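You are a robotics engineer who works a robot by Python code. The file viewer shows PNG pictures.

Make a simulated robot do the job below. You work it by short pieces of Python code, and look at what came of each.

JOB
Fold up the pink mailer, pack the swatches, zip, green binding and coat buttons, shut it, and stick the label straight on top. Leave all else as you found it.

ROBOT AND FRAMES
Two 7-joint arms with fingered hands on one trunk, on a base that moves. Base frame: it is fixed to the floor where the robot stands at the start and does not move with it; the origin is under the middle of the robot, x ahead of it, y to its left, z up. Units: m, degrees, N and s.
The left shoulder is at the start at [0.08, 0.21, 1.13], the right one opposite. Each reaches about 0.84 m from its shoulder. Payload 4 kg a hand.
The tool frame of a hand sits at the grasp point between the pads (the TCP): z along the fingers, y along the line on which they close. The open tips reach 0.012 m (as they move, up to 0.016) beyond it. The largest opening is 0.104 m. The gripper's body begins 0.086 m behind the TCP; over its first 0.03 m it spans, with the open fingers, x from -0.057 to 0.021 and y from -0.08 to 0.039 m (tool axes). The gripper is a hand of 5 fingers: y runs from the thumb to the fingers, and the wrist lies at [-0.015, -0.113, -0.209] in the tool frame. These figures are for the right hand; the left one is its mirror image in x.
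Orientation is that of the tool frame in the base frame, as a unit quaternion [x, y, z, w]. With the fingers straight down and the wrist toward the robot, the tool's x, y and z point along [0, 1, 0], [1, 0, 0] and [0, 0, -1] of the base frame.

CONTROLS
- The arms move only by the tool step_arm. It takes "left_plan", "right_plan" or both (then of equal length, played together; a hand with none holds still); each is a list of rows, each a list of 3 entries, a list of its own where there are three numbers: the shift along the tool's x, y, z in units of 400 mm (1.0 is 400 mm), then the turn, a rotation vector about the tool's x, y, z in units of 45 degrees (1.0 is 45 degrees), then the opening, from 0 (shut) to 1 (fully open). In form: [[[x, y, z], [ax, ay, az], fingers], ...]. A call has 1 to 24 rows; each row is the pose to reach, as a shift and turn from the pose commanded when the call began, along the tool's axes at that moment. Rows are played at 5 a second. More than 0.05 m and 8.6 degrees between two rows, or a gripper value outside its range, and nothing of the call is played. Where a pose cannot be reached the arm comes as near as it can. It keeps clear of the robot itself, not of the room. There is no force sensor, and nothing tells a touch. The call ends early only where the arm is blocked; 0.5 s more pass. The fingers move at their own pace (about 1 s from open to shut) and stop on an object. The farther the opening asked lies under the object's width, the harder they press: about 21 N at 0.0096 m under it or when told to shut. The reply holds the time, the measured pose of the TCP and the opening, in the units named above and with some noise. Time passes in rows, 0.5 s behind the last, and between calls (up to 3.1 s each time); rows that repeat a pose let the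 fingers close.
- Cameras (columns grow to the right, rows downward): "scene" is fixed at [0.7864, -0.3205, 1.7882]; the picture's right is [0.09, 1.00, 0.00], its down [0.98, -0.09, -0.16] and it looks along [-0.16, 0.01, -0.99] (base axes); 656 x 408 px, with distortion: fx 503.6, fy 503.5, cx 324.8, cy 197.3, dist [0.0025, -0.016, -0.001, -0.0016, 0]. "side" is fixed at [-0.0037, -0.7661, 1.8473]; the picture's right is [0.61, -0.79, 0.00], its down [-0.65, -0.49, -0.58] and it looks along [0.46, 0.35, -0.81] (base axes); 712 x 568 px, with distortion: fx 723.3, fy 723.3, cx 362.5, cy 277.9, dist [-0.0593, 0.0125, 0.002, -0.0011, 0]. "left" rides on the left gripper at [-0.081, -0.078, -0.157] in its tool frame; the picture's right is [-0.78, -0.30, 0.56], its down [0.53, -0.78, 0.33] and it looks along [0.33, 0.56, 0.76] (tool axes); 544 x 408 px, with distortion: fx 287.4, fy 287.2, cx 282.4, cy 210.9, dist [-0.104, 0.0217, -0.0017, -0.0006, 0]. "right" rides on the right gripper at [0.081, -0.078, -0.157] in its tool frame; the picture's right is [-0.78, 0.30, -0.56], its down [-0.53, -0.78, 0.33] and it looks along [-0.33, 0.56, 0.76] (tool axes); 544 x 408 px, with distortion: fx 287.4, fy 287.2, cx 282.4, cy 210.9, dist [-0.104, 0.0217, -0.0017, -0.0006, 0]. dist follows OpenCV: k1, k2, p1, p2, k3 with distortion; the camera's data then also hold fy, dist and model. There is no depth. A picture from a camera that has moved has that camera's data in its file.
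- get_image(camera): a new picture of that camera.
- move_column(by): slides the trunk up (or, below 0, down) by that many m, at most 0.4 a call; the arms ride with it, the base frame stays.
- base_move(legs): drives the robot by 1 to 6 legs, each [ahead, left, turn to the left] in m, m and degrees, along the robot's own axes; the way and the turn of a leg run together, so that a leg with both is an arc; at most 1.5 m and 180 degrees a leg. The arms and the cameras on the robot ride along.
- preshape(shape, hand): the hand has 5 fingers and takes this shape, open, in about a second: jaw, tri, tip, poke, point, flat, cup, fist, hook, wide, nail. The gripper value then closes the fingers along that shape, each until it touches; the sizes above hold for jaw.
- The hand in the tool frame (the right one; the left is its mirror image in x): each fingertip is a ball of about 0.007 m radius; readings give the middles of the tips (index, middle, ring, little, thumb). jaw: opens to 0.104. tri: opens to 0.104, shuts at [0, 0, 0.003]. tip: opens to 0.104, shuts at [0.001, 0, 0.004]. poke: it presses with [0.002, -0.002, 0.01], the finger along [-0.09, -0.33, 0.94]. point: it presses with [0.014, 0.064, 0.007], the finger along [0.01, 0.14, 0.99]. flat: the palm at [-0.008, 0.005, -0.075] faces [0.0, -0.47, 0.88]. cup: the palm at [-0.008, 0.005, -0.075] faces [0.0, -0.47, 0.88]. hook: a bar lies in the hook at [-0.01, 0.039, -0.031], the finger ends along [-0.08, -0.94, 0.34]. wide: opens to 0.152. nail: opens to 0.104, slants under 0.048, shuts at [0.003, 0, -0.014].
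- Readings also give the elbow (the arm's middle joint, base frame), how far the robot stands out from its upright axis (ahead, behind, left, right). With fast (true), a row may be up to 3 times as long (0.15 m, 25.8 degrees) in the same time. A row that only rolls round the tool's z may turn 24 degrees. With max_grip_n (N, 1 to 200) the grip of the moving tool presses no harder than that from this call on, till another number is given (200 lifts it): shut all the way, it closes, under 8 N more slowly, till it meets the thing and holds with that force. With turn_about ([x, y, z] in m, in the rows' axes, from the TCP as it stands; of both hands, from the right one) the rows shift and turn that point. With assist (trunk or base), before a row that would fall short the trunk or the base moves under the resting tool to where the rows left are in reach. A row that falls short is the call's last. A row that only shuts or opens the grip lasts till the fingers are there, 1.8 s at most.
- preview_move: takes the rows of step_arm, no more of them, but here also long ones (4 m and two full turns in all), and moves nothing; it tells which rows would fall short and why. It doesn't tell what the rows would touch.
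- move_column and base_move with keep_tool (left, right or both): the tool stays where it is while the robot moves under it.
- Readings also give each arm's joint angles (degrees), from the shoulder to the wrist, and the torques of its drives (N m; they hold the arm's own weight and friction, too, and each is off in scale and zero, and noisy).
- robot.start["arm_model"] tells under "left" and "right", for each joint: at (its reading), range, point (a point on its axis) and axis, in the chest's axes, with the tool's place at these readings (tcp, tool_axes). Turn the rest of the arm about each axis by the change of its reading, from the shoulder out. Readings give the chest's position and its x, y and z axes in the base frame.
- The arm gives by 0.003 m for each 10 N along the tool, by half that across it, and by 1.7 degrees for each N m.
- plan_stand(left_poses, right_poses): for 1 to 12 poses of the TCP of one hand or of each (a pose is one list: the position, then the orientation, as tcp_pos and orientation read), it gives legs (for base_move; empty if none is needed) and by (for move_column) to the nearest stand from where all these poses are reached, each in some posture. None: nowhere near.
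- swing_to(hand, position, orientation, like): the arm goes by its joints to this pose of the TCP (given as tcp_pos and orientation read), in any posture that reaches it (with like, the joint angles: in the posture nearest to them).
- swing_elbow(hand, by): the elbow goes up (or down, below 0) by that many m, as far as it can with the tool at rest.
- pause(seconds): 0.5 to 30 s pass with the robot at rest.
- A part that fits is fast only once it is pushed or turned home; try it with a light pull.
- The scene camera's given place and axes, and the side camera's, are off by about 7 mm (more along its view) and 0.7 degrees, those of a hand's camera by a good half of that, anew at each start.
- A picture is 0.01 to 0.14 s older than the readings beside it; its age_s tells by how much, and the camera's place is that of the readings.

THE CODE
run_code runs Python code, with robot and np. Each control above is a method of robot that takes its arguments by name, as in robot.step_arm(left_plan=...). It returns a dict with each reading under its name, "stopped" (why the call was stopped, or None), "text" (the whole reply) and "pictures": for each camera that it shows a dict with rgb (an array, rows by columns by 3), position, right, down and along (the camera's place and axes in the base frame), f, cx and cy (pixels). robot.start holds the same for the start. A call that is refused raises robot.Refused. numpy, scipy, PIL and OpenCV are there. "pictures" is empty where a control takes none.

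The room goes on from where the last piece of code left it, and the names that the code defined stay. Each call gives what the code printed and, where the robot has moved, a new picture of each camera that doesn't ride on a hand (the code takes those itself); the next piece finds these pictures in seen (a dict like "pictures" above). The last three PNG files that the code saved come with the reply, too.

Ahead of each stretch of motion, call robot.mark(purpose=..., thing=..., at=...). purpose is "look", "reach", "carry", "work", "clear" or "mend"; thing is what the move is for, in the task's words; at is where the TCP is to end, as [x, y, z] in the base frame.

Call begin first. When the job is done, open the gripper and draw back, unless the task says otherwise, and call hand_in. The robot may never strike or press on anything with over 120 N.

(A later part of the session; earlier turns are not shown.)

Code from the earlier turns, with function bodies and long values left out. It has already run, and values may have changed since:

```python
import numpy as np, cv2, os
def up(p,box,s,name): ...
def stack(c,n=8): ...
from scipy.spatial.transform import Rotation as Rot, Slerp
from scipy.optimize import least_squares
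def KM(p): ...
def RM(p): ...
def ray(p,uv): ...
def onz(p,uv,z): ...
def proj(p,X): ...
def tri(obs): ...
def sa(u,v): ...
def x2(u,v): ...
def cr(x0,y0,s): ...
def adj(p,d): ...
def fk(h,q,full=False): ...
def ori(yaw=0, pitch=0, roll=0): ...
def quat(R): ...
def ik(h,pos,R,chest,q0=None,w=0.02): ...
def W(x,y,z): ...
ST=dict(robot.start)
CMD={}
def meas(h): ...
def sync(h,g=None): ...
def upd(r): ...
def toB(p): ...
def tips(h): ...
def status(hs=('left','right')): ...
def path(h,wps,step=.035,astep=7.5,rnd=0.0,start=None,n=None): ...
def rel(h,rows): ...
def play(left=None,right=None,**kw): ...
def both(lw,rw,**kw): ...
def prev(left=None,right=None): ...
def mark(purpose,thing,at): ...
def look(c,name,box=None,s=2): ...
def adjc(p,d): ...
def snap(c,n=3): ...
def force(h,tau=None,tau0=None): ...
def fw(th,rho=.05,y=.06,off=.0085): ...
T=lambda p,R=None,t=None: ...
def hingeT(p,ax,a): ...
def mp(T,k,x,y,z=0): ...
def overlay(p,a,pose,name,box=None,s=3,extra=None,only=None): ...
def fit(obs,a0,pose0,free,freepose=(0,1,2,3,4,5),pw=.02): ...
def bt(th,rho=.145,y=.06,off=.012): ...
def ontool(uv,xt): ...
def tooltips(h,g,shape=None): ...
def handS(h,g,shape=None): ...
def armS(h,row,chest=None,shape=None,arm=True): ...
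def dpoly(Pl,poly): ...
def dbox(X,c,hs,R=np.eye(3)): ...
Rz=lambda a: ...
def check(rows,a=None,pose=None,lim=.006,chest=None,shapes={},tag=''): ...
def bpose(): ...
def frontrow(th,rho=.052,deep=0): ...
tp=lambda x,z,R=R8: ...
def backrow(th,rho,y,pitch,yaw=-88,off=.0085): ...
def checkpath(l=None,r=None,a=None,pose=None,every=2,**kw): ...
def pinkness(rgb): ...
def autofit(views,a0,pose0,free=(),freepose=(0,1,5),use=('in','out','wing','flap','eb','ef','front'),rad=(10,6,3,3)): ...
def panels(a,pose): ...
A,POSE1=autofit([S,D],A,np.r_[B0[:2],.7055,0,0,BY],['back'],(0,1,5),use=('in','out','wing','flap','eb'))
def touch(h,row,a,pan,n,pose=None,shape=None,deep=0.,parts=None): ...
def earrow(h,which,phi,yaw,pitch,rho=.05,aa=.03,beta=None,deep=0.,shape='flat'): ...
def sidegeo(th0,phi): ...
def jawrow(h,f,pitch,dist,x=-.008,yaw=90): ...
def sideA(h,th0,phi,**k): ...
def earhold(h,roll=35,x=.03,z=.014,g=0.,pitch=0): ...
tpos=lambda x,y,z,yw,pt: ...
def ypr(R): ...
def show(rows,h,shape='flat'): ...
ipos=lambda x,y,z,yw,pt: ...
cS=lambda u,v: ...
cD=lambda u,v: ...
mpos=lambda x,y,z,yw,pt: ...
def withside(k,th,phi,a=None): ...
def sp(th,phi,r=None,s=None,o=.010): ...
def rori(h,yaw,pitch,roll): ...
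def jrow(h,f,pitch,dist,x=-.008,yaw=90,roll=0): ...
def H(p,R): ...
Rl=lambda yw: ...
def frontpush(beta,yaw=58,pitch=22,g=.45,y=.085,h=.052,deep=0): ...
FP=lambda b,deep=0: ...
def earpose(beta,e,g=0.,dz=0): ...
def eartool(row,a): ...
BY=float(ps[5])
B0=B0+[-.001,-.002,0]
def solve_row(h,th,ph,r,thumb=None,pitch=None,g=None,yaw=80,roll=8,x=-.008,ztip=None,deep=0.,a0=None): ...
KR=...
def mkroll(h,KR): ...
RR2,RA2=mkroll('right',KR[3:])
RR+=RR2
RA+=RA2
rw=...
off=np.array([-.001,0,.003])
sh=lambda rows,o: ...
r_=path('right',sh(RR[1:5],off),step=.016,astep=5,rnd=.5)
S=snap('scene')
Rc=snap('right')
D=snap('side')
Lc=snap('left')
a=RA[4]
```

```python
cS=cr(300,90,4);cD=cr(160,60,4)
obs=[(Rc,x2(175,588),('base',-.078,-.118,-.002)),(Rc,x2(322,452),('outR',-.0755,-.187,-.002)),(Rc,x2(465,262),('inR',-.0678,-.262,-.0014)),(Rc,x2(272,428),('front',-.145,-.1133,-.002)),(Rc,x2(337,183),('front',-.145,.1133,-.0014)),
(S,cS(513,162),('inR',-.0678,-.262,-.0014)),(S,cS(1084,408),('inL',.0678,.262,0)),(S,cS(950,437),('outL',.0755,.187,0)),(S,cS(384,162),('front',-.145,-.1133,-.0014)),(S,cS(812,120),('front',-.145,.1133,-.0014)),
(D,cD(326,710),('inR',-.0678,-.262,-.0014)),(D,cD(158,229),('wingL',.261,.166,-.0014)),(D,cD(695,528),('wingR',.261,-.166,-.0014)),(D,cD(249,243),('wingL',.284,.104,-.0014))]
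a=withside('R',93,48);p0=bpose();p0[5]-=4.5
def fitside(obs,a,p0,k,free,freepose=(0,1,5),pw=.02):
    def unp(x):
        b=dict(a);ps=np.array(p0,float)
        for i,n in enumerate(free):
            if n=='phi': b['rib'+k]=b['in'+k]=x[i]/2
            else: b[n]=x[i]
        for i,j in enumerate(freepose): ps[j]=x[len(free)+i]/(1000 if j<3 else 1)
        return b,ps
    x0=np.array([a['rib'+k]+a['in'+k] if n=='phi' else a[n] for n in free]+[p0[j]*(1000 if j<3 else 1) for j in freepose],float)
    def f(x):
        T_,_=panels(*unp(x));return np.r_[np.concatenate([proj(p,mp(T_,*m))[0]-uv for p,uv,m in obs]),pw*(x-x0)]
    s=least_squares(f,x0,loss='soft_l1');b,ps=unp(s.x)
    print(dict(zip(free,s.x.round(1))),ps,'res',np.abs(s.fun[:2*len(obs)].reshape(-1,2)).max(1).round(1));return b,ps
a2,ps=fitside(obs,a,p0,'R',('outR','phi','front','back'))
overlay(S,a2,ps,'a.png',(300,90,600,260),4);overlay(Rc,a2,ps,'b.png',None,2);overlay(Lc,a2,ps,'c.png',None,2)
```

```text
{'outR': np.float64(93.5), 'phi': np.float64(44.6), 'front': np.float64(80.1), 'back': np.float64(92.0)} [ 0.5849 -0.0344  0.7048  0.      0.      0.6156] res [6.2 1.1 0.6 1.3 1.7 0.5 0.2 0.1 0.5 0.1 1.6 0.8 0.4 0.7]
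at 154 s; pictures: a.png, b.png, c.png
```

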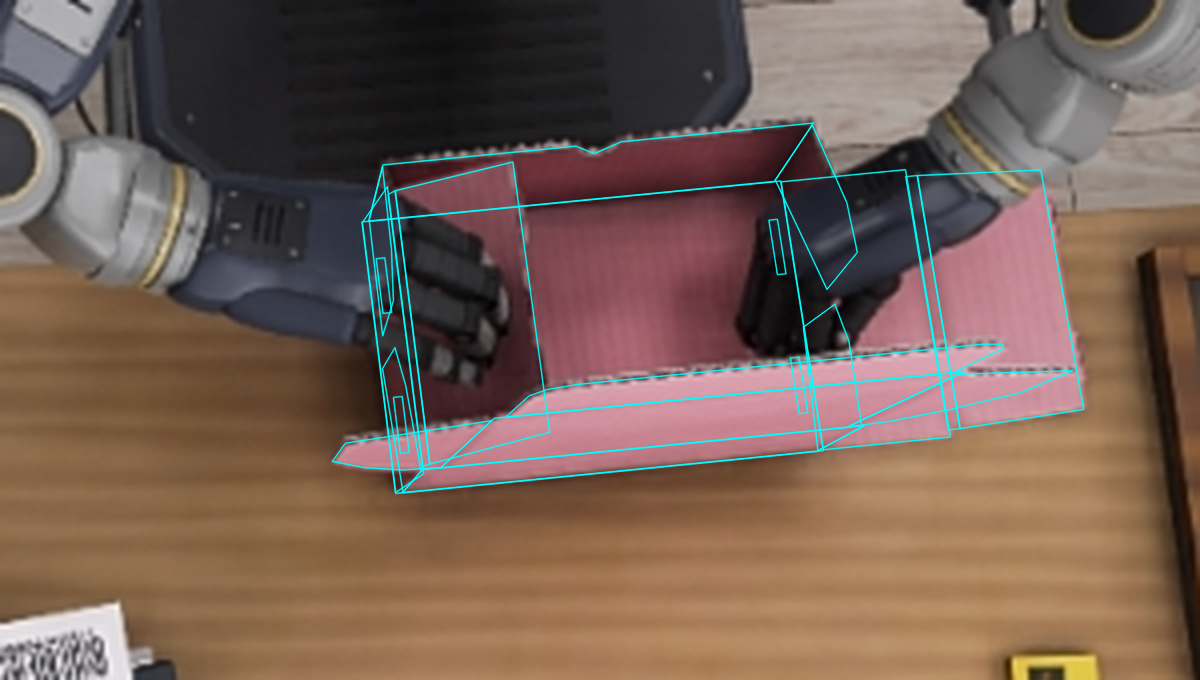

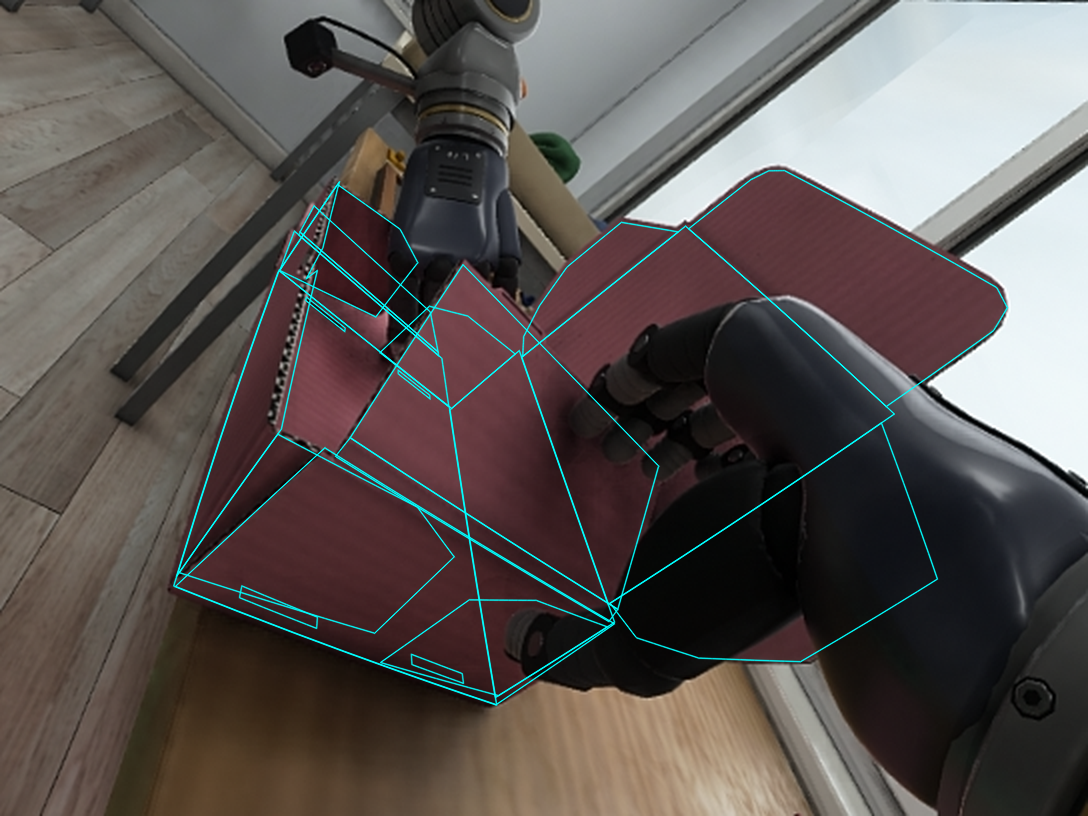

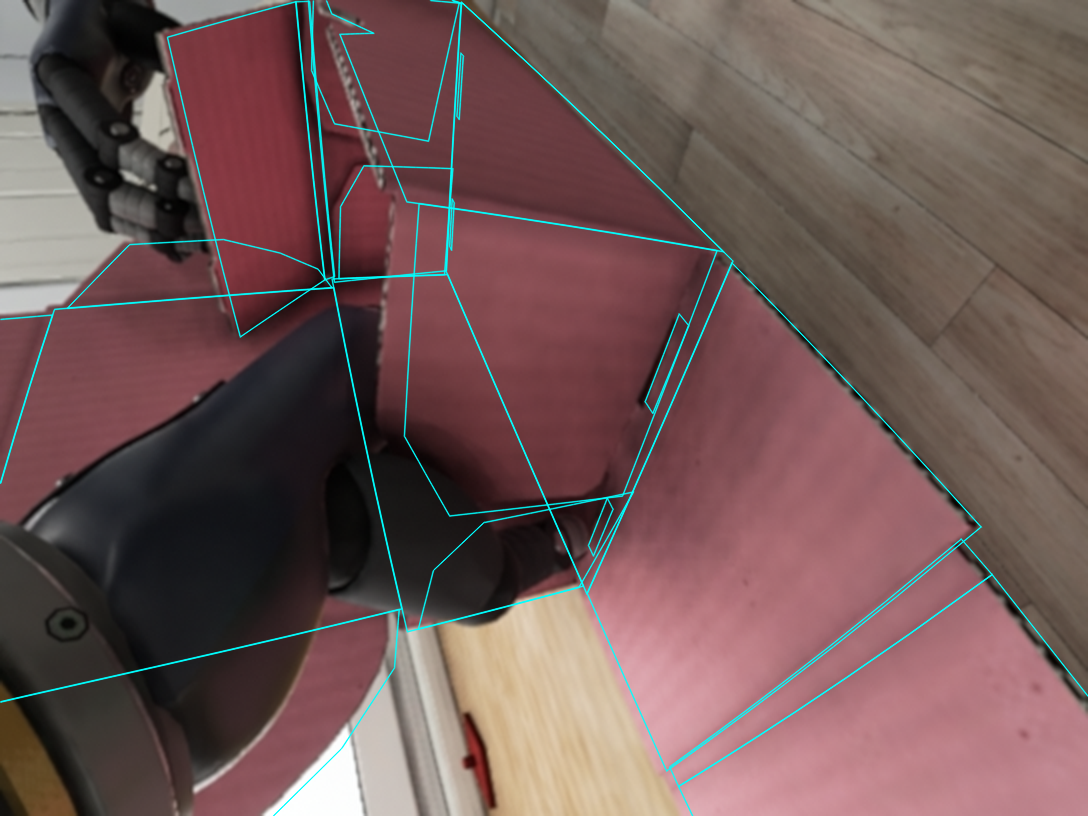

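```python
B0=np.r_[ps[:2],.7048];BY=float(ps[5]);A.update(front=83,back=92)
print([toB(t).round(4) for t in tips('right')],[toB(t).round(4) for t in tips('left')])
KR[4].update(ph=68,th=91,thumb=(.139,.068),x=-.01,yaw=75,roll=12);KR[5].update(yaw=80,roll=10,x=-.008)
RR,RA=mkroll('right',KR[4:])
off=np.array([0,0,.001])
r_=path('right',sh(RR[:3],off),step=.008,astep=4,rnd=.5);print(len(r_))
c=CMD['left'];le=[c[0]+[0,0,-.005],Rot.from_rotvec(Rz(BY)@np.radians([0,-1.2,0])).as_matrix()@c[1],0.]
l=path('left',[le],n=2)
mark('work','pink mailer (right inner wall)',r_[-1][0])
ok=play(l,[CMD['right']]+r_);status()
print([toB(t).round(4) for t in tips('right')],[toB(t).round(4) for t in tips('left')])
S=snap('scene');Rc=snap('right');D=snap('side');Lc=snap('left')
a=RA[2]
overlay(S,a,bpose(),'a.png',(300,90,600,260),4);overlay(Rc,a,bpose(),'b.png',None,2);overlay(Lc,a,bpose(),'c.png',None,2)
```

```text
[array([-0.0002, -0.0802,  0.117 ]), array([ 0.0149, -0.0867,  0.1193]), array([ 0.0295, -0.0924,  0.1271]), array([ 0.0393, -0.1013,  0.1409]), array([-0.003 , -0.1473,  0.0737])] [array([0.0245, 0.1017, 0.0064]), array([0.0374, 0.1016, 0.0197]), array([0.0466, 0.1022, 0.0334]), array([0.0514, 0.1   , 0.0516]), array([0.0295, 0.1154, 0.0134])]
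[-0.01  -0.104  0.09 ] [ 75.  29. -12.] 0.65 [ -25.   -7.   48.   98.   71.  -94. -100.] 68 r/inR:indexTip+1,middleTip+6
[-0.008 -0.098  0.074] [ 80.  26. -10.] 0.56 [ -28.   -2.   51.   94.   65.  -99. -102.] 90 r/efR:thumbTip+5 | r/outR:thumbTip+2 | r/inR:indexTip+1,middleTip+4
[-0.009 -0.095  0.059] [83. 13. -9.] 0.49 [-32.  -2.  47.  99.  53. -96. -96.] 115 r/efR:thumbTip+2 | r/outR:thumbTip+0 | r/inR:indexTip+1,middleTip+3
[-0.009 -0.099  0.046] [87.  3. -6.] 0.37 [-35.   3.  46.  99.  39. -99. -94.] 140 r/efR:thumbTip+1 | r/outR:thumbTip-0 | r/inR:indexTip+1,middleTip+2,ringTip+5
[-0.009 -0.105  0.037] [89. -3. -4.] 0.26 [ -35.    5.   44.   97.   32. -101.  -94.] 160 r/efR:thumbTip+1 | r/outR:thumbTip-0,thumb+6 | r/inR:indexTip+1,middleTip+1,ringTip+4
[-0.009 -0.111  0.031] [90. -5. -3.] 0.15 [ -35.    6.   44.   96.   29. -102.  -95.] 176 r/efR:thumbTip+1 | r/outR:thumbTip-0,thumb+6 | r/inR:indexTip+1,middleTip+1,ringTip+3
8
t 156.6 stopped None chest [0.2098, 0.0003, 1.1802]
left tcp [0.6134 0.0725 0.7209] B [0.0296 0.1066 0.0161] err mm [ 1.  -1.4  6.8] ang [-0.7 -0.8  0.6] w 0.0002
   q [-9.9, -15.8, 2.5, 100.6, 44.6, -50.9, -121.2] tau [-0.21, -1.98, 0.13, 1.23, -0.49, -0.72, 0.18] elbow [0.1892, 0.2247, 0.8949]
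right tcp [ 0.5781 -0.1292  0.7645] B [-0.0078 -0.0947  0.0597] err mm [ 1.2  0.3 -0.4] ang [0.7 0.2 0.1] w 0.0513
   q [-35.7, -1.4, 51.3, 98.6, 53.0, -96.5, -96.5] tau [-0.22, 1.76, -0.11, 4.68, 0.44, -0.18, 0.0] elbow [0.2642, -0.2106, 0.8799]
[array([-0.0103, -0.0629,  0.0623]), array([ 0.0065, -0.0641,  0.0655]), array([ 0.0226, -0.0651,  0.0725]), array([ 0.0339, -0.0681,  0.0862]), array([-0.0102, -0.127 ,  0.0492])] [array([0.025 , 0.1013, 0.0076]), array([0.0399, 0.1009, 0.021 ]), array([0.0492, 0.1012, 0.0359]), array([0.0523, 0.0997, 0.0536]), array([0.0305, 0.1145, 0.0138])]
at 157 s; pictures: scene, side, a.png, b.png, c.png
```

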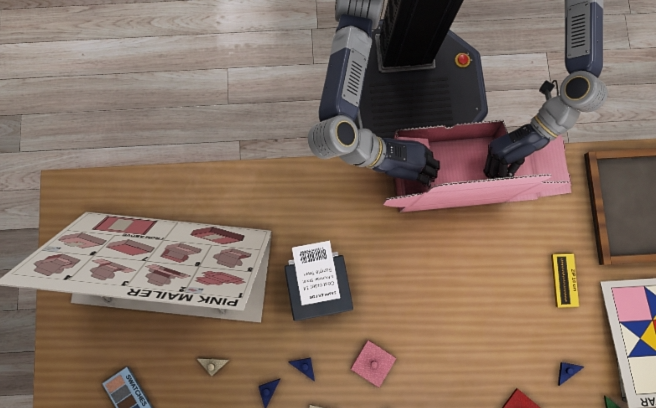

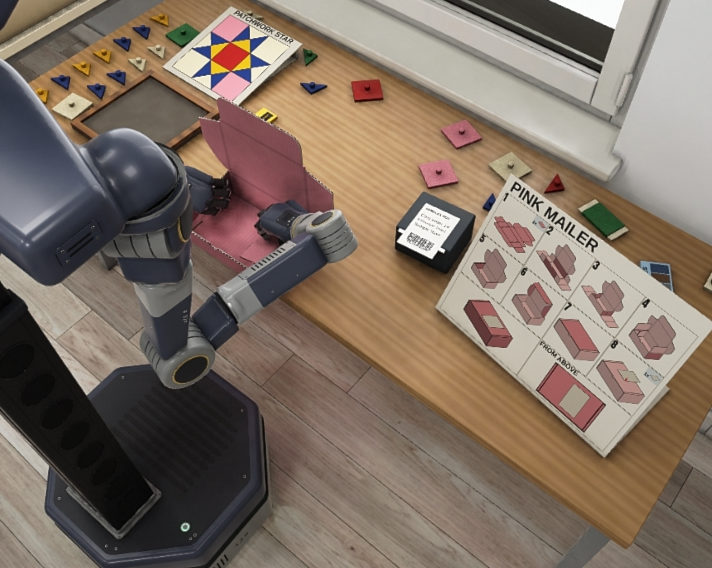

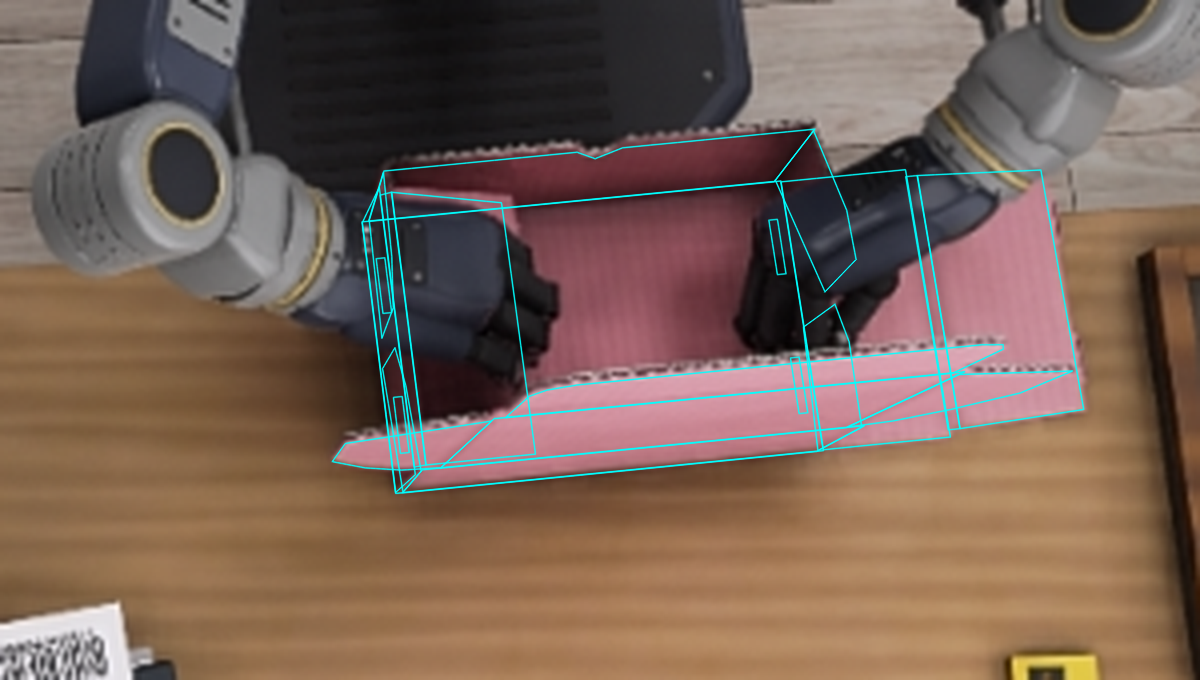

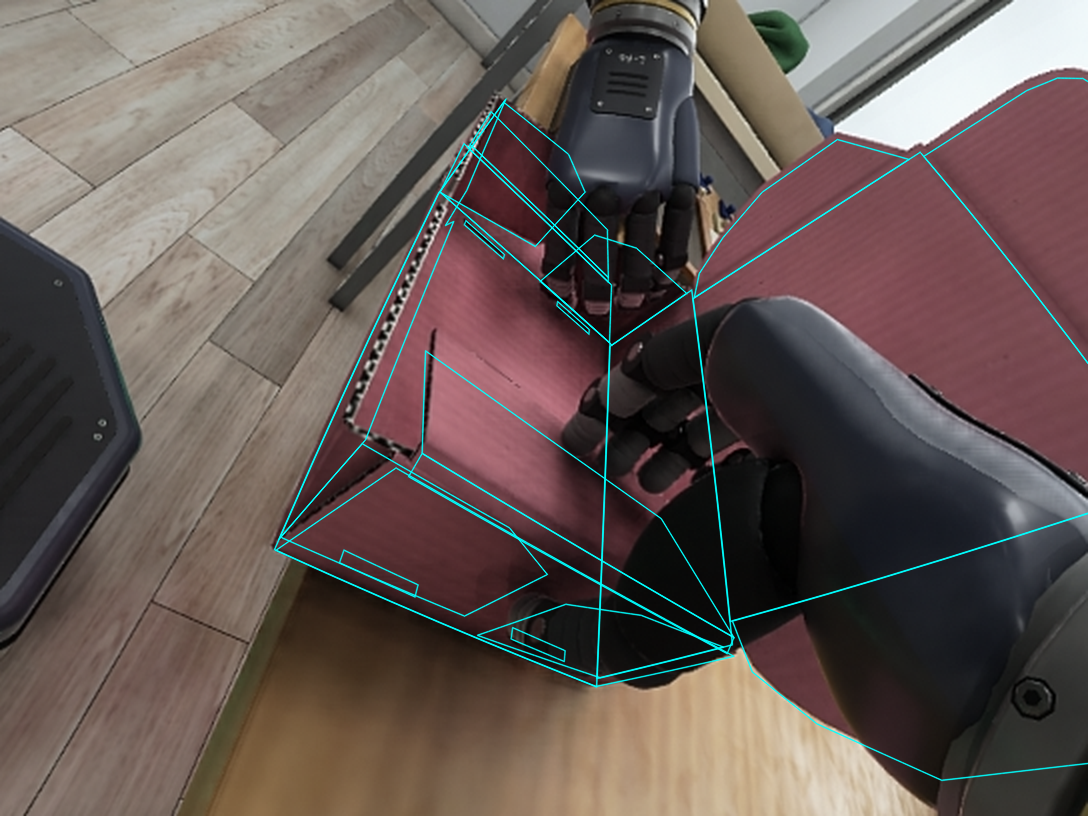

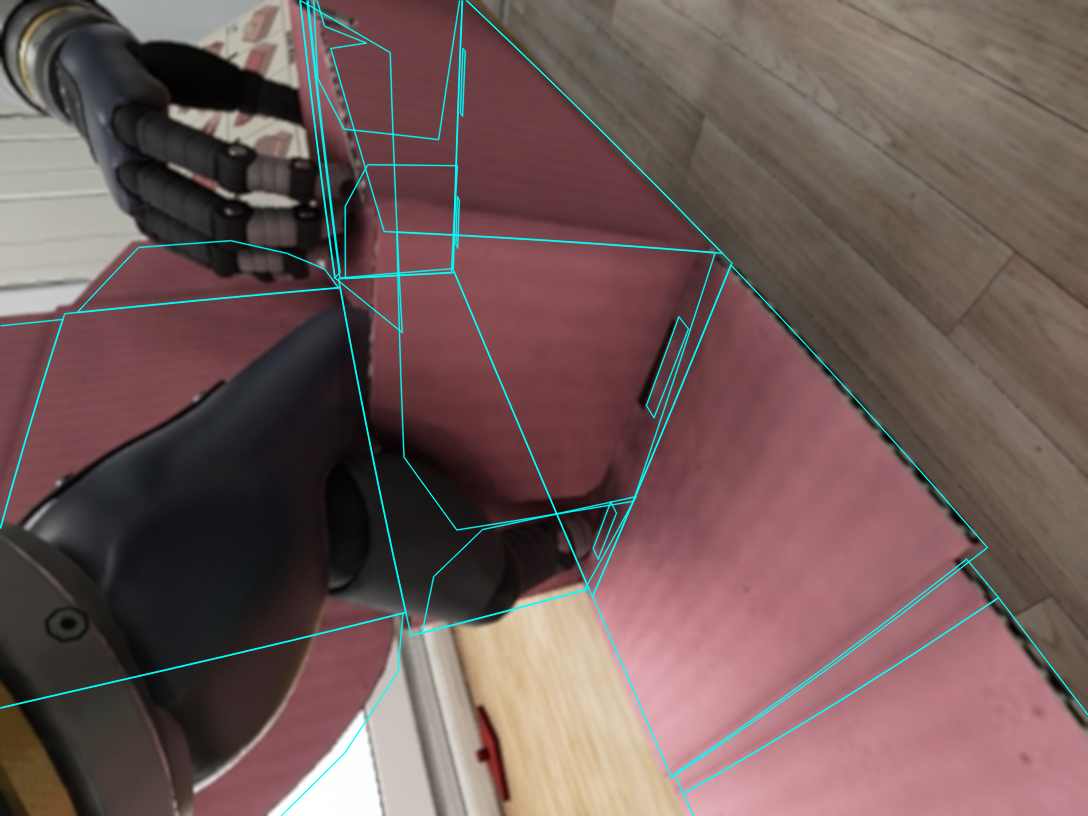

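```python
up(Rc,(120,140,280,300),6,'b.png');up(S,(380,110,460,220),9,'a.png');up(D,(210,190,300,300),9,'c.png')
```

```text
at 157 s; pictures: b.png, a.png, c.png
```

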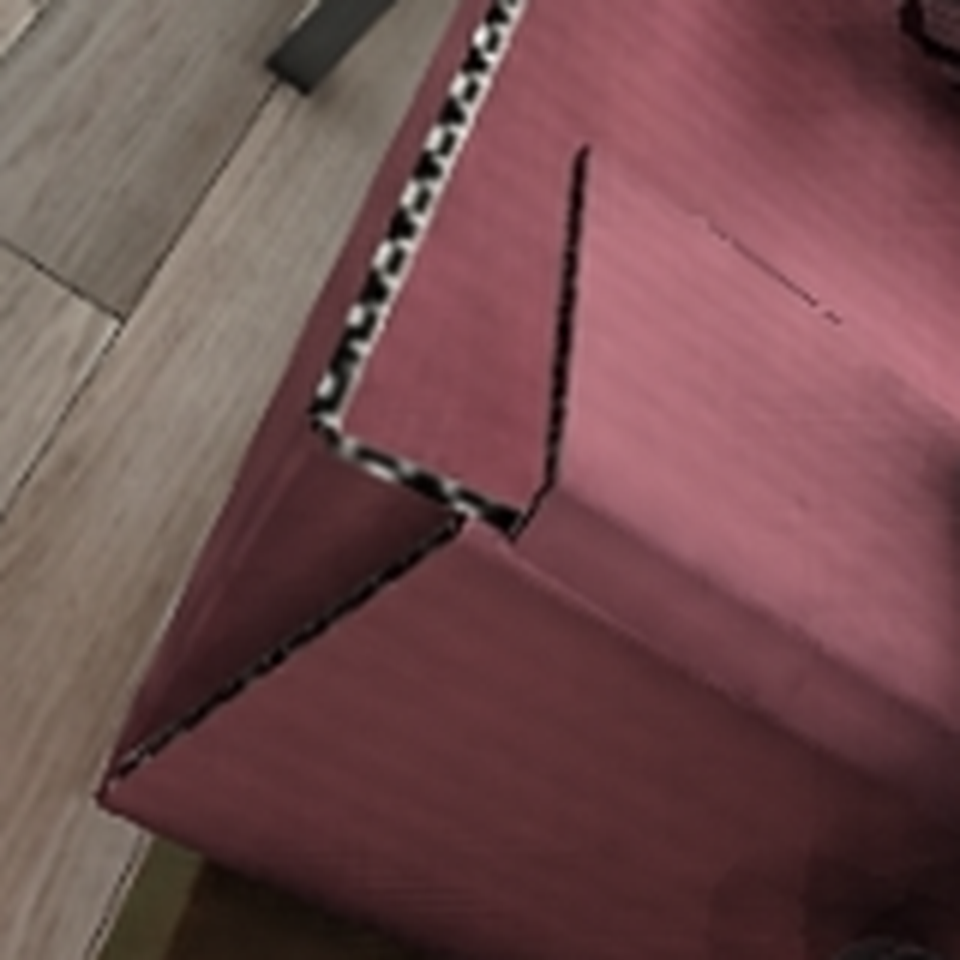

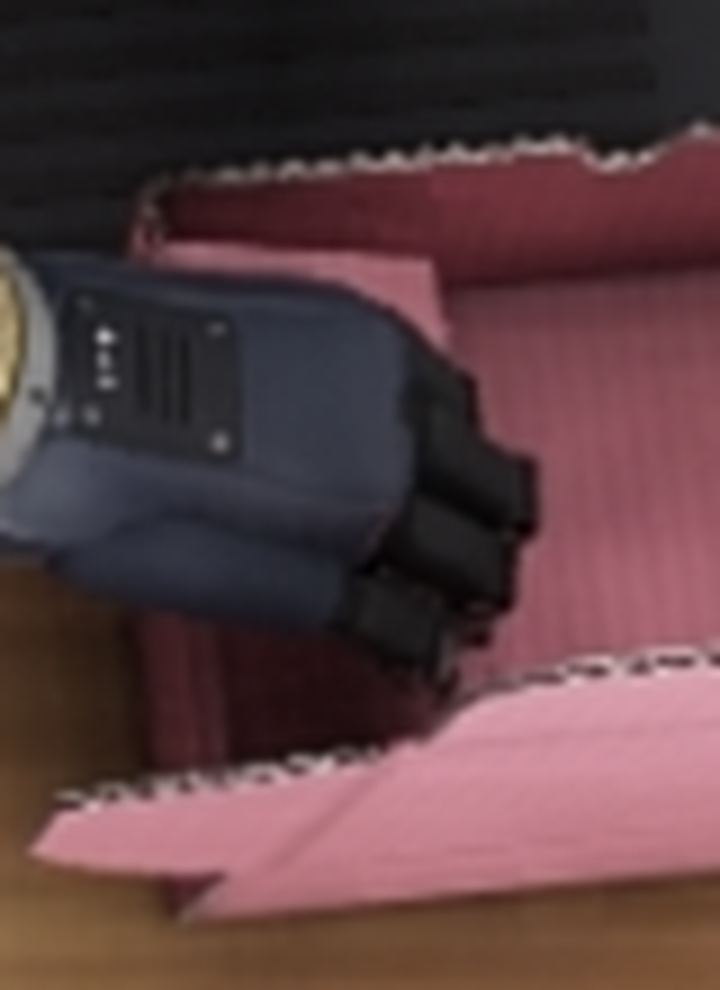

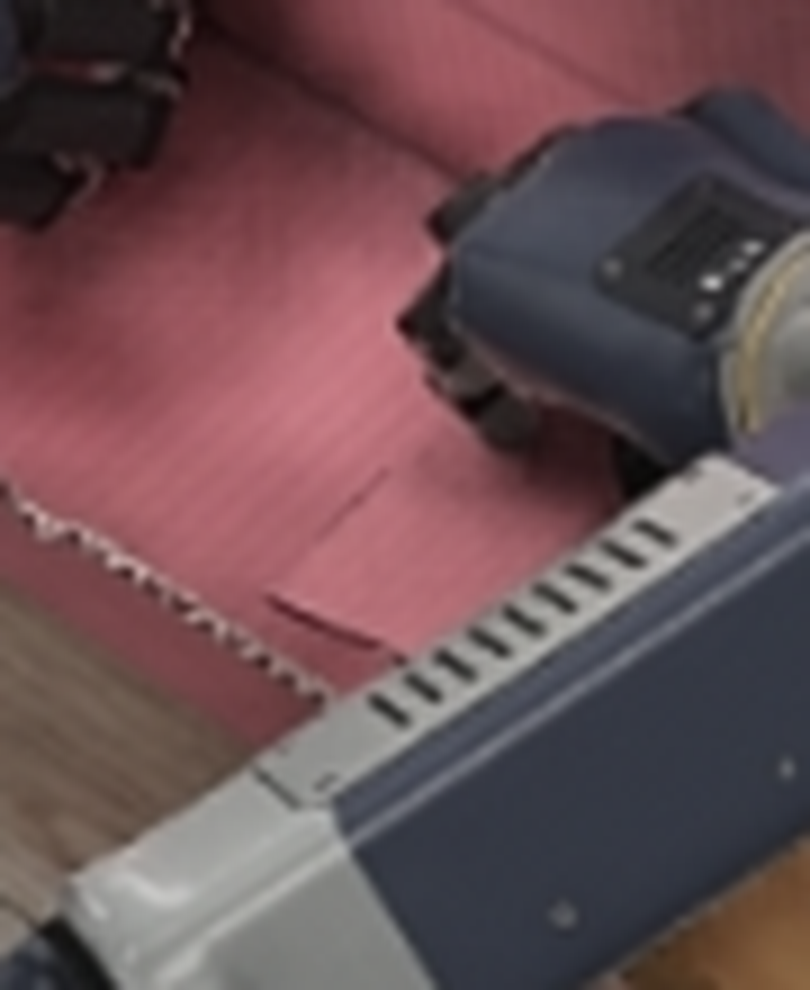

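```python
off=np.array([0,-.001,.001])
r_=path('right',sh(RR[3:5],off),step=.006,astep=3.5,rnd=.5);print(len(r_))
tauR0=np.array(ST['right_joint torques'])
mark('work','pink mailer (right inner wall)',r_[-1][0])
ok=play(right=r_);status()
print([toB(t).round(4) for t in tips('right')])
S=snap('scene');Rc=snap('right');D=snap('side');Lc=snap('left')
a=RA[4]
overlay(S,a,bpose(),'a.png',(300,90,600,260),4);overlay(Rc,a,bpose(),'b.png',(100,100,400,400),3);up(Rc,(100,100,400,400),3,'c.png')
```

```text
6
t 158.2 stopped None chest [0.2074, 0.0009, 1.1785]
left tcp [0.6094 0.0749 0.7172] B [0.0256 0.109  0.0124] err mm [-3.   1.   3.1] ang [-0.3 -0.2  0.2] w 0.0001
   q [-10.0, -15.7, 2.5, 100.1, 44.2, -51.1, -121.1] tau [0.09, 0.41, 0.3, 4.08, 0.11, 0.04, 0.12] elbow [0.1917, 0.225, 0.8954]
right tcp [ 0.5779 -0.1336  0.7555] B [-0.0081 -0.0991  0.0507] err mm [ 0.8  6.9 13. ] ang [ 2.6 -0.7  0.4] w 0.0455
   q [-37.0, 6.2, 47.9, 98.5, 33.6, -103.2, -94.3] tau [2.37, -4.46, 2.94, -1.69, -3.6, -0.05, -0.37] elbow [0.2948, -0.1833, 0.8775]
[array([-0.0122, -0.068 ,  0.046 ]), array([ 0.0035, -0.0681,  0.0496]), array([ 0.02  , -0.0739,  0.0531]), array([ 0.0332, -0.0719,  0.0661]), array([-0.008 , -0.1245,  0.0487])]
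at 158 s; pictures: scene, side, a.png, b.png, c.png
```

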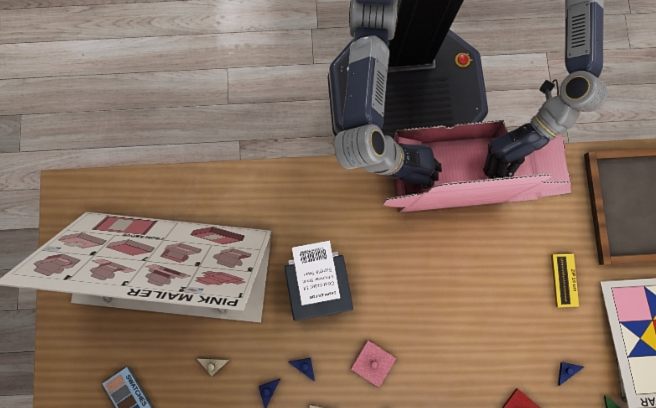

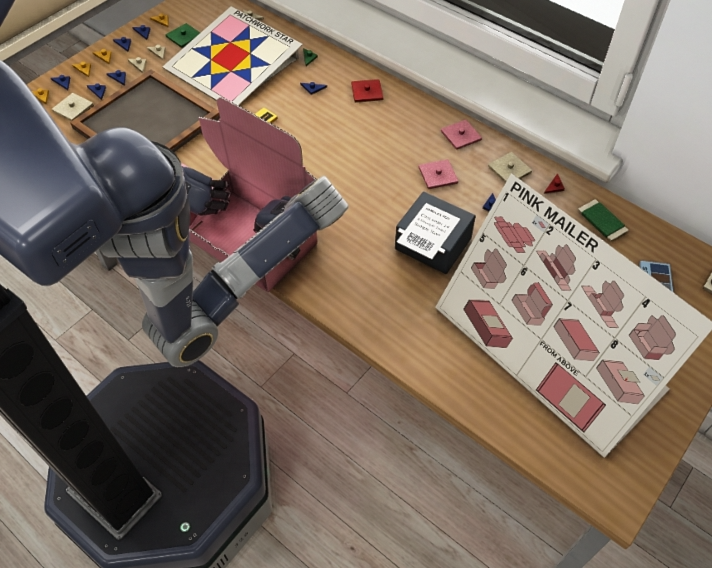

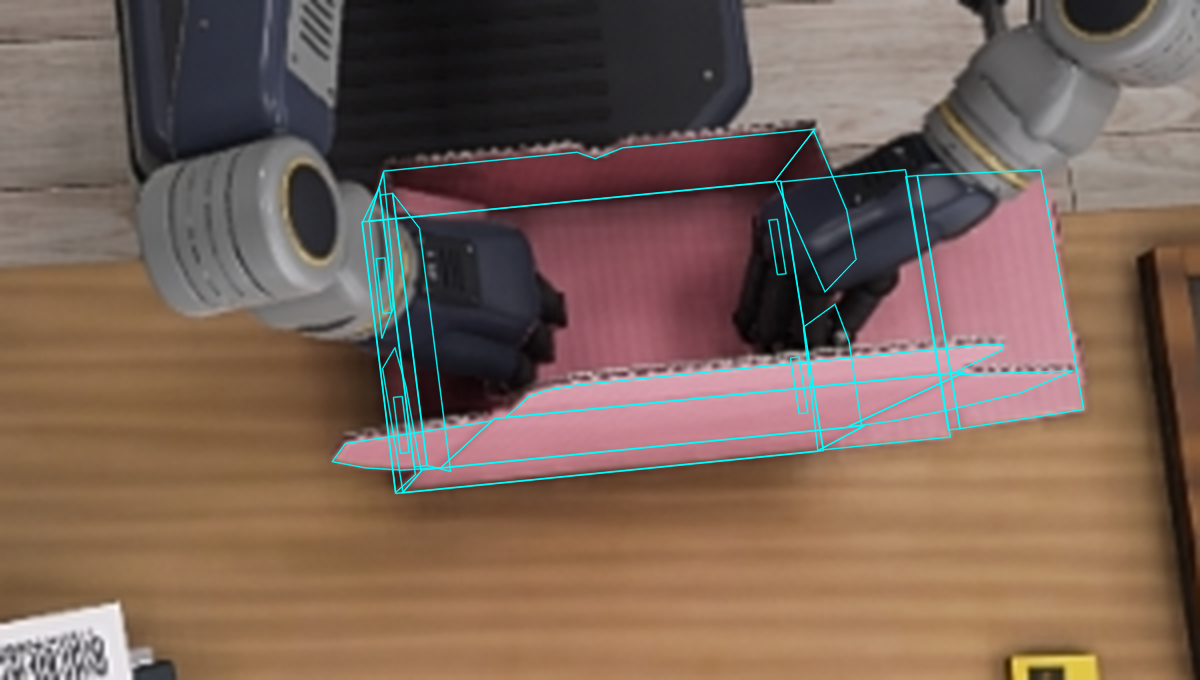

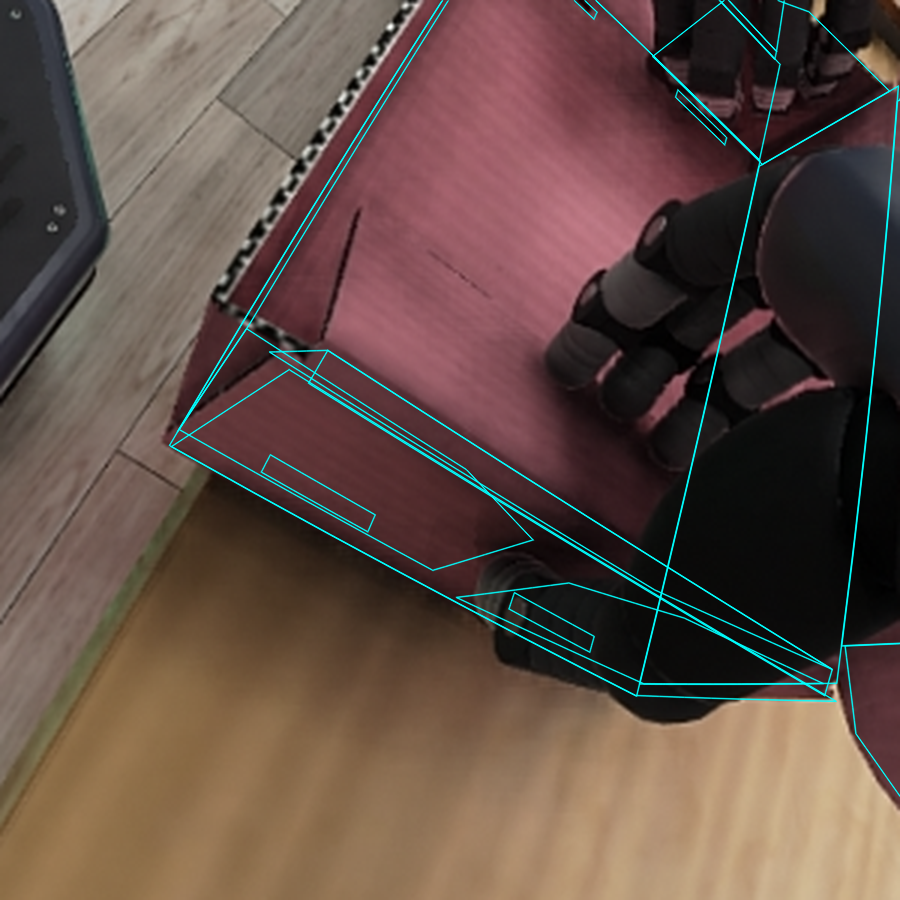

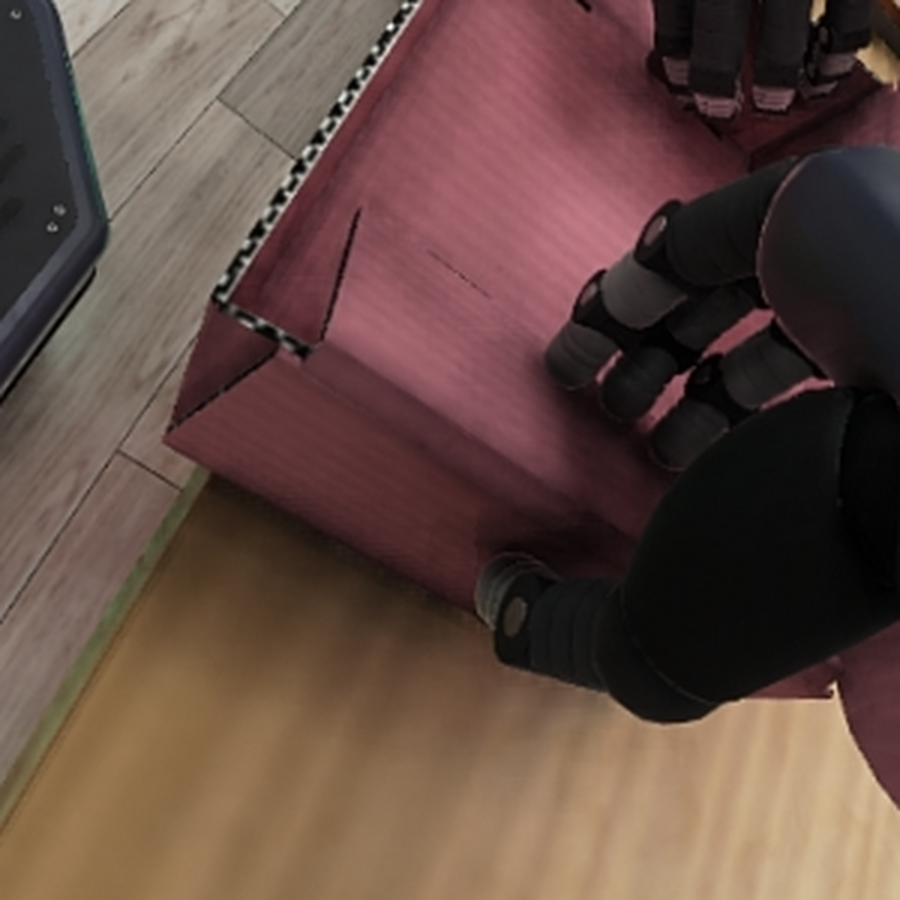

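```python
L0=Lc
back=[RR[3],RR[2],[(RR[1][0]+RR[2][0])/2,Rot.from_matrix([RR[1][1],RR[2][1]]).mean().as_matrix(),.53],RR[1]]
back[-1]=[back[-1][0]+W(0,.001,0)-B0,back[-1][1],.55]
r_=path('right',back,step=.012,astep=6,rnd=.4);print(len(r_))
mark('mend','pink mailer (right inner wall)',r_[-1][0])
ok=play(right=r_);status()
S=snap('scene');Rc=snap('right');D=snap('side');Lc=snap('left')
up(L0,(100,60,340,300),4,'a.png');up(Lc,(100,60,340,300),4,'b.png');overlay(Rc,withside('R',90,90),bpose(),'c.png',(100,30,400,400),3)
```

```text
5
t 160.2 stopped None chest [0.2102, -0.0, 1.1788]
left tcp [0.6102 0.0727 0.7181] B [0.0264 0.1068 0.0133] err mm [-2.2 -1.2  4. ] ang [-0.2 -0.3  0.3] w 0.0001
   q [-10.0, -15.9, 2.5, 100.4, 44.3, -51.0, -121.1] tau [-0.11, 0.92, 0.02, 3.47, 0.07, 0.17, 0.08] elbow [0.1901, 0.2273, 0.8969]
right tcp [ 0.5786 -0.1318  0.7762] B [-0.0074 -0.0973  0.0714] err mm [ 0.6 -0.8 -3. ] ang [ 0.4  0.1 -0.1] w 0.0564
   q [-30.8, -2.0, 53.4, 93.8, 65.6, -98.5, -101.9] tau [-0.14, 2.21, 0.06, 5.44, 1.0, -0.13, 0.09] elbow [0.2608, -0.2087, 0.8802]
at 160 s; pictures: scene, side, a.png, b.png, c.png
```

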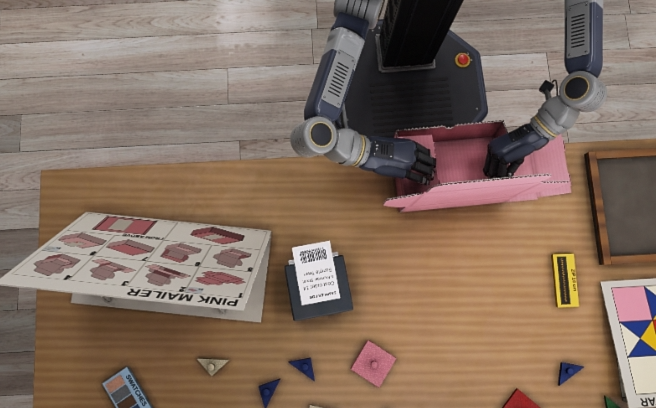

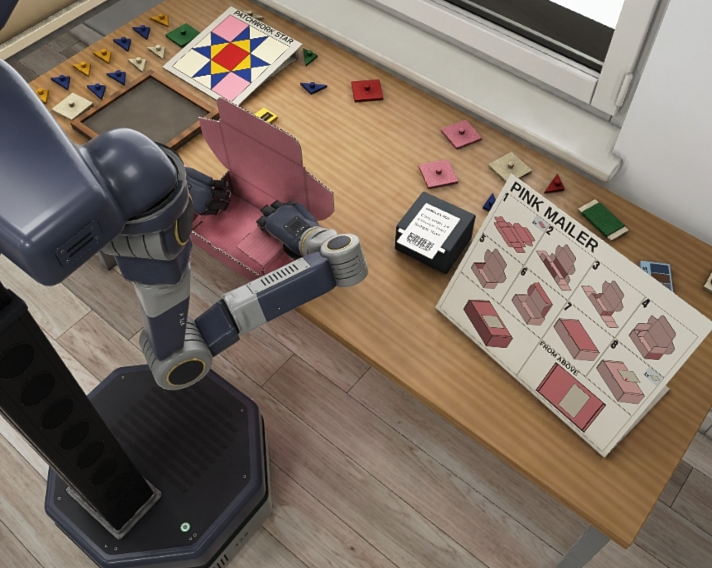

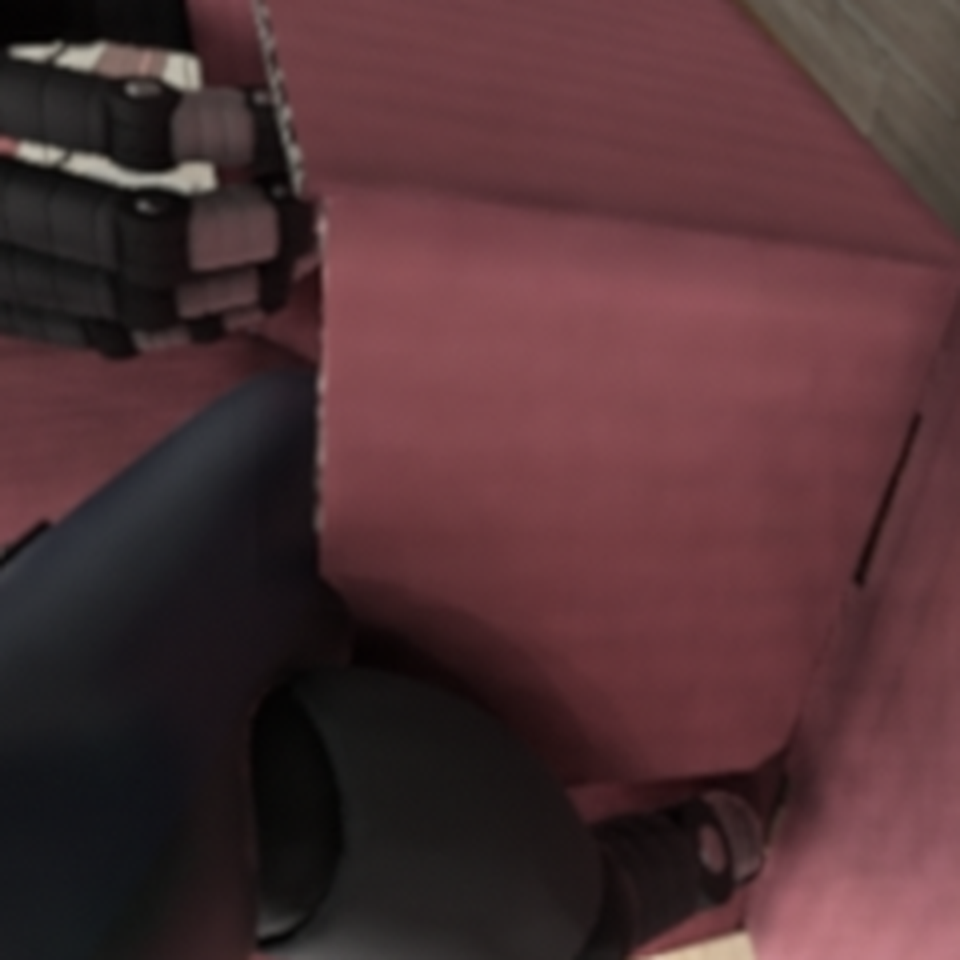

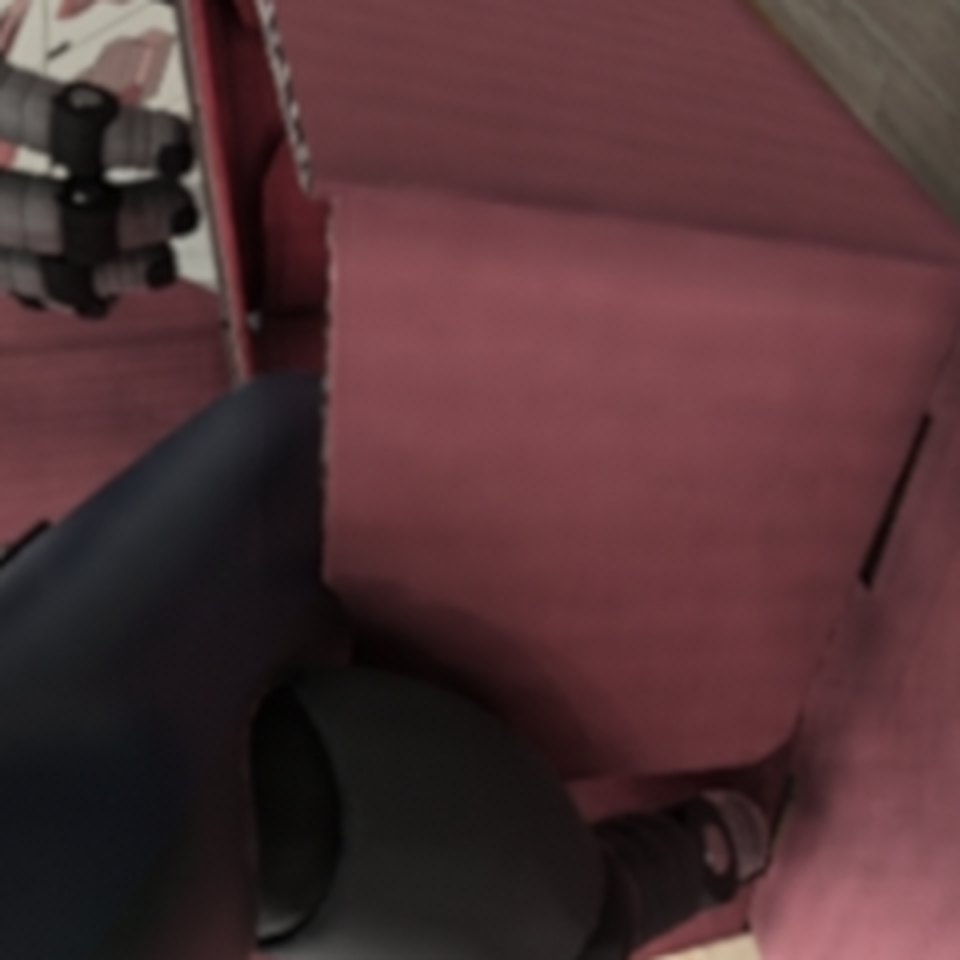

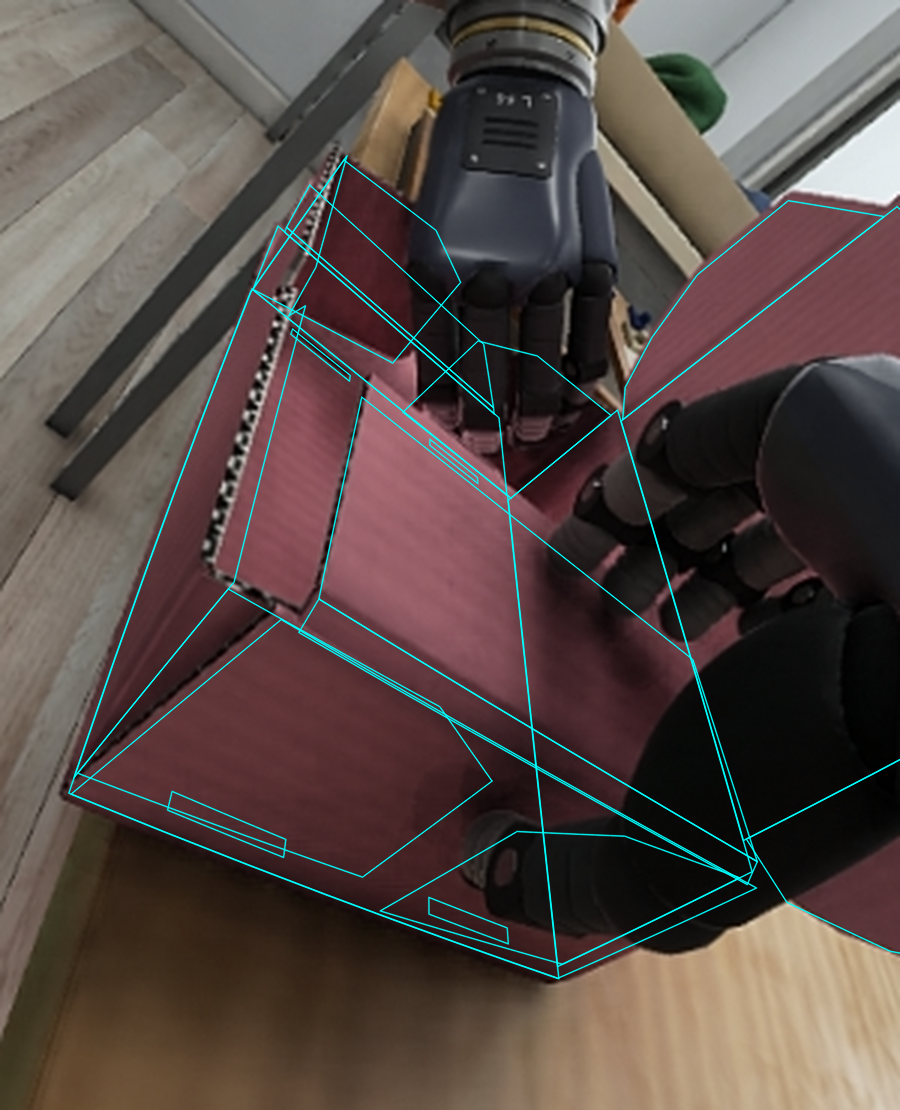

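```python
A['front']=80;A['efL']=85
arest=withside('R',68,92)
c=CMD['right'];print(toB(c[0]),ypr(c[1]))
FP=lambda b,deep=0:frontpush(b,66,20,.45,.094,.038,deep)[0]
f0=FP(80,-.009);f1=FP(91,.003)
rw=[[W(-.009,-.112,.090),rori('right',78,26,10),.7],[W(-.014,-.135,.122),rori('right',72,24,10),.75],[W(-.06,-.125,.14),rori('right',66,22,8),.7],[W(-.135,-.06,.115),rori('right',64,20,3),.5],[W(-.165,.02,.05),f0[1],.45],[f0[0]+W(-.004,-.012,.002)-B0,f0[1],.45],f0]
r_=path('right',rw,step=.033,rnd=.6);print(len(r_),toB(f0[0]),toB(f1[0]))
lm=meas('left')+(0.,)
for i,row in enumerate(r_): check({'right':row,'left':lm},arest,bpose(),lim=.012,tag=i) if i in(0,len(r_)-1) else check({'right':row},arest,bpose(),lim=.012,tag=i)
```

```text
[-0.008  -0.0965  0.0744] [ 80.  26. -10.]
12 [-0.1551  0.0782  0.0204] [-0.1304  0.0782  0.0276]
0 r/outR:thumbTip+8 | r/ribR:thumbTip+7 | r/inR:thumbTip+8,indexTip+11 | l/table:indexTip+2,thumbTip+7,index+8 | l/base:indexTip-1,thumbTip+5,index+5,middleTip+10 | l/efL:palm-6,thumb-0 | l/ebL:thumbTip-6,thumb-4,indexTip+9,middleTip+10 | l/outL:thumbTip+5,indexTip+10 | hands indexTip-ring 141
1 
2 
3 
4 
5 
6 
7 
8 
9 
10 
11 r/front:little+8 | l/table:indexTip+2,thumbTip+7,index+8 | l/base:indexTip-1,thumbTip+5,index+5,middleTip+10 | l/efL:palm-6,thumb-0 | l/ebL:thumbTip-6,thumb-4,indexTip+9,middleTip+10 | l/outL:thumbTip+5,indexTip+10 | hands little-palm 50
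at 160 s; pictures: none, as the robot has not moved
```

```python
r_=r_+path('right',[f1],start=f0,step=.008)
mark('mend','pink mailer (front wall)',f1[0])
ok=play(right=r_);status()
print([toB(t).round(4) for t in tips('left')])
S=snap('scene');Rc=snap('right');D=snap('side');Lc=snap('left')
a=dict(arest);a['front']=90
overlay(S,a,bpose(),'a.png',(300,90,600,260),4);up(Lc,(100,60,340,300),4,'b.png');overlay(D,a,bpose(),'c.png',(160,60,400,320),4)
```

```text
t 164.0 stopped None chest [0.2097, 0.0002, 1.1788]
left tcp [0.6122 0.0729 0.7197] B [0.0284 0.107  0.0149] err mm [-0.2 -1.   5.6] ang [-0.4 -0.8  0.4] w 0.0001
   q [-10.0, -15.7, 2.5, 100.5, 44.5, -50.9, -121.2] tau [-0.47, -3.23, -0.24, 0.35, -0.7, -1.24, 0.29] elbow [0.1895, 0.225, 0.8966]
right tcp [0.4526 0.0412 0.7307] B [-0.1315  0.077   0.0259] err mm [-1.1 -1.2 -1.7] ang [0.4 0.2 0.6] w 0.0472
   q [-14.2, -30.2, -11.3, 107.6, 49.0, -43.6, -71.4] tau [0.7, 0.82, -1.08, 6.59, 0.64, 0.66, 0.09] elbow [0.1266, -0.2578, 0.9299]
[array([0.0228, 0.1028, 0.0058]), array([0.0385, 0.1015, 0.0203]), array([0.0476, 0.102 , 0.0335]), array([0.051 , 0.0998, 0.0523]), array([0.0287, 0.1144, 0.0132])]
at 164 s; pictures: scene, side, a.png, b.png, c.png
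```

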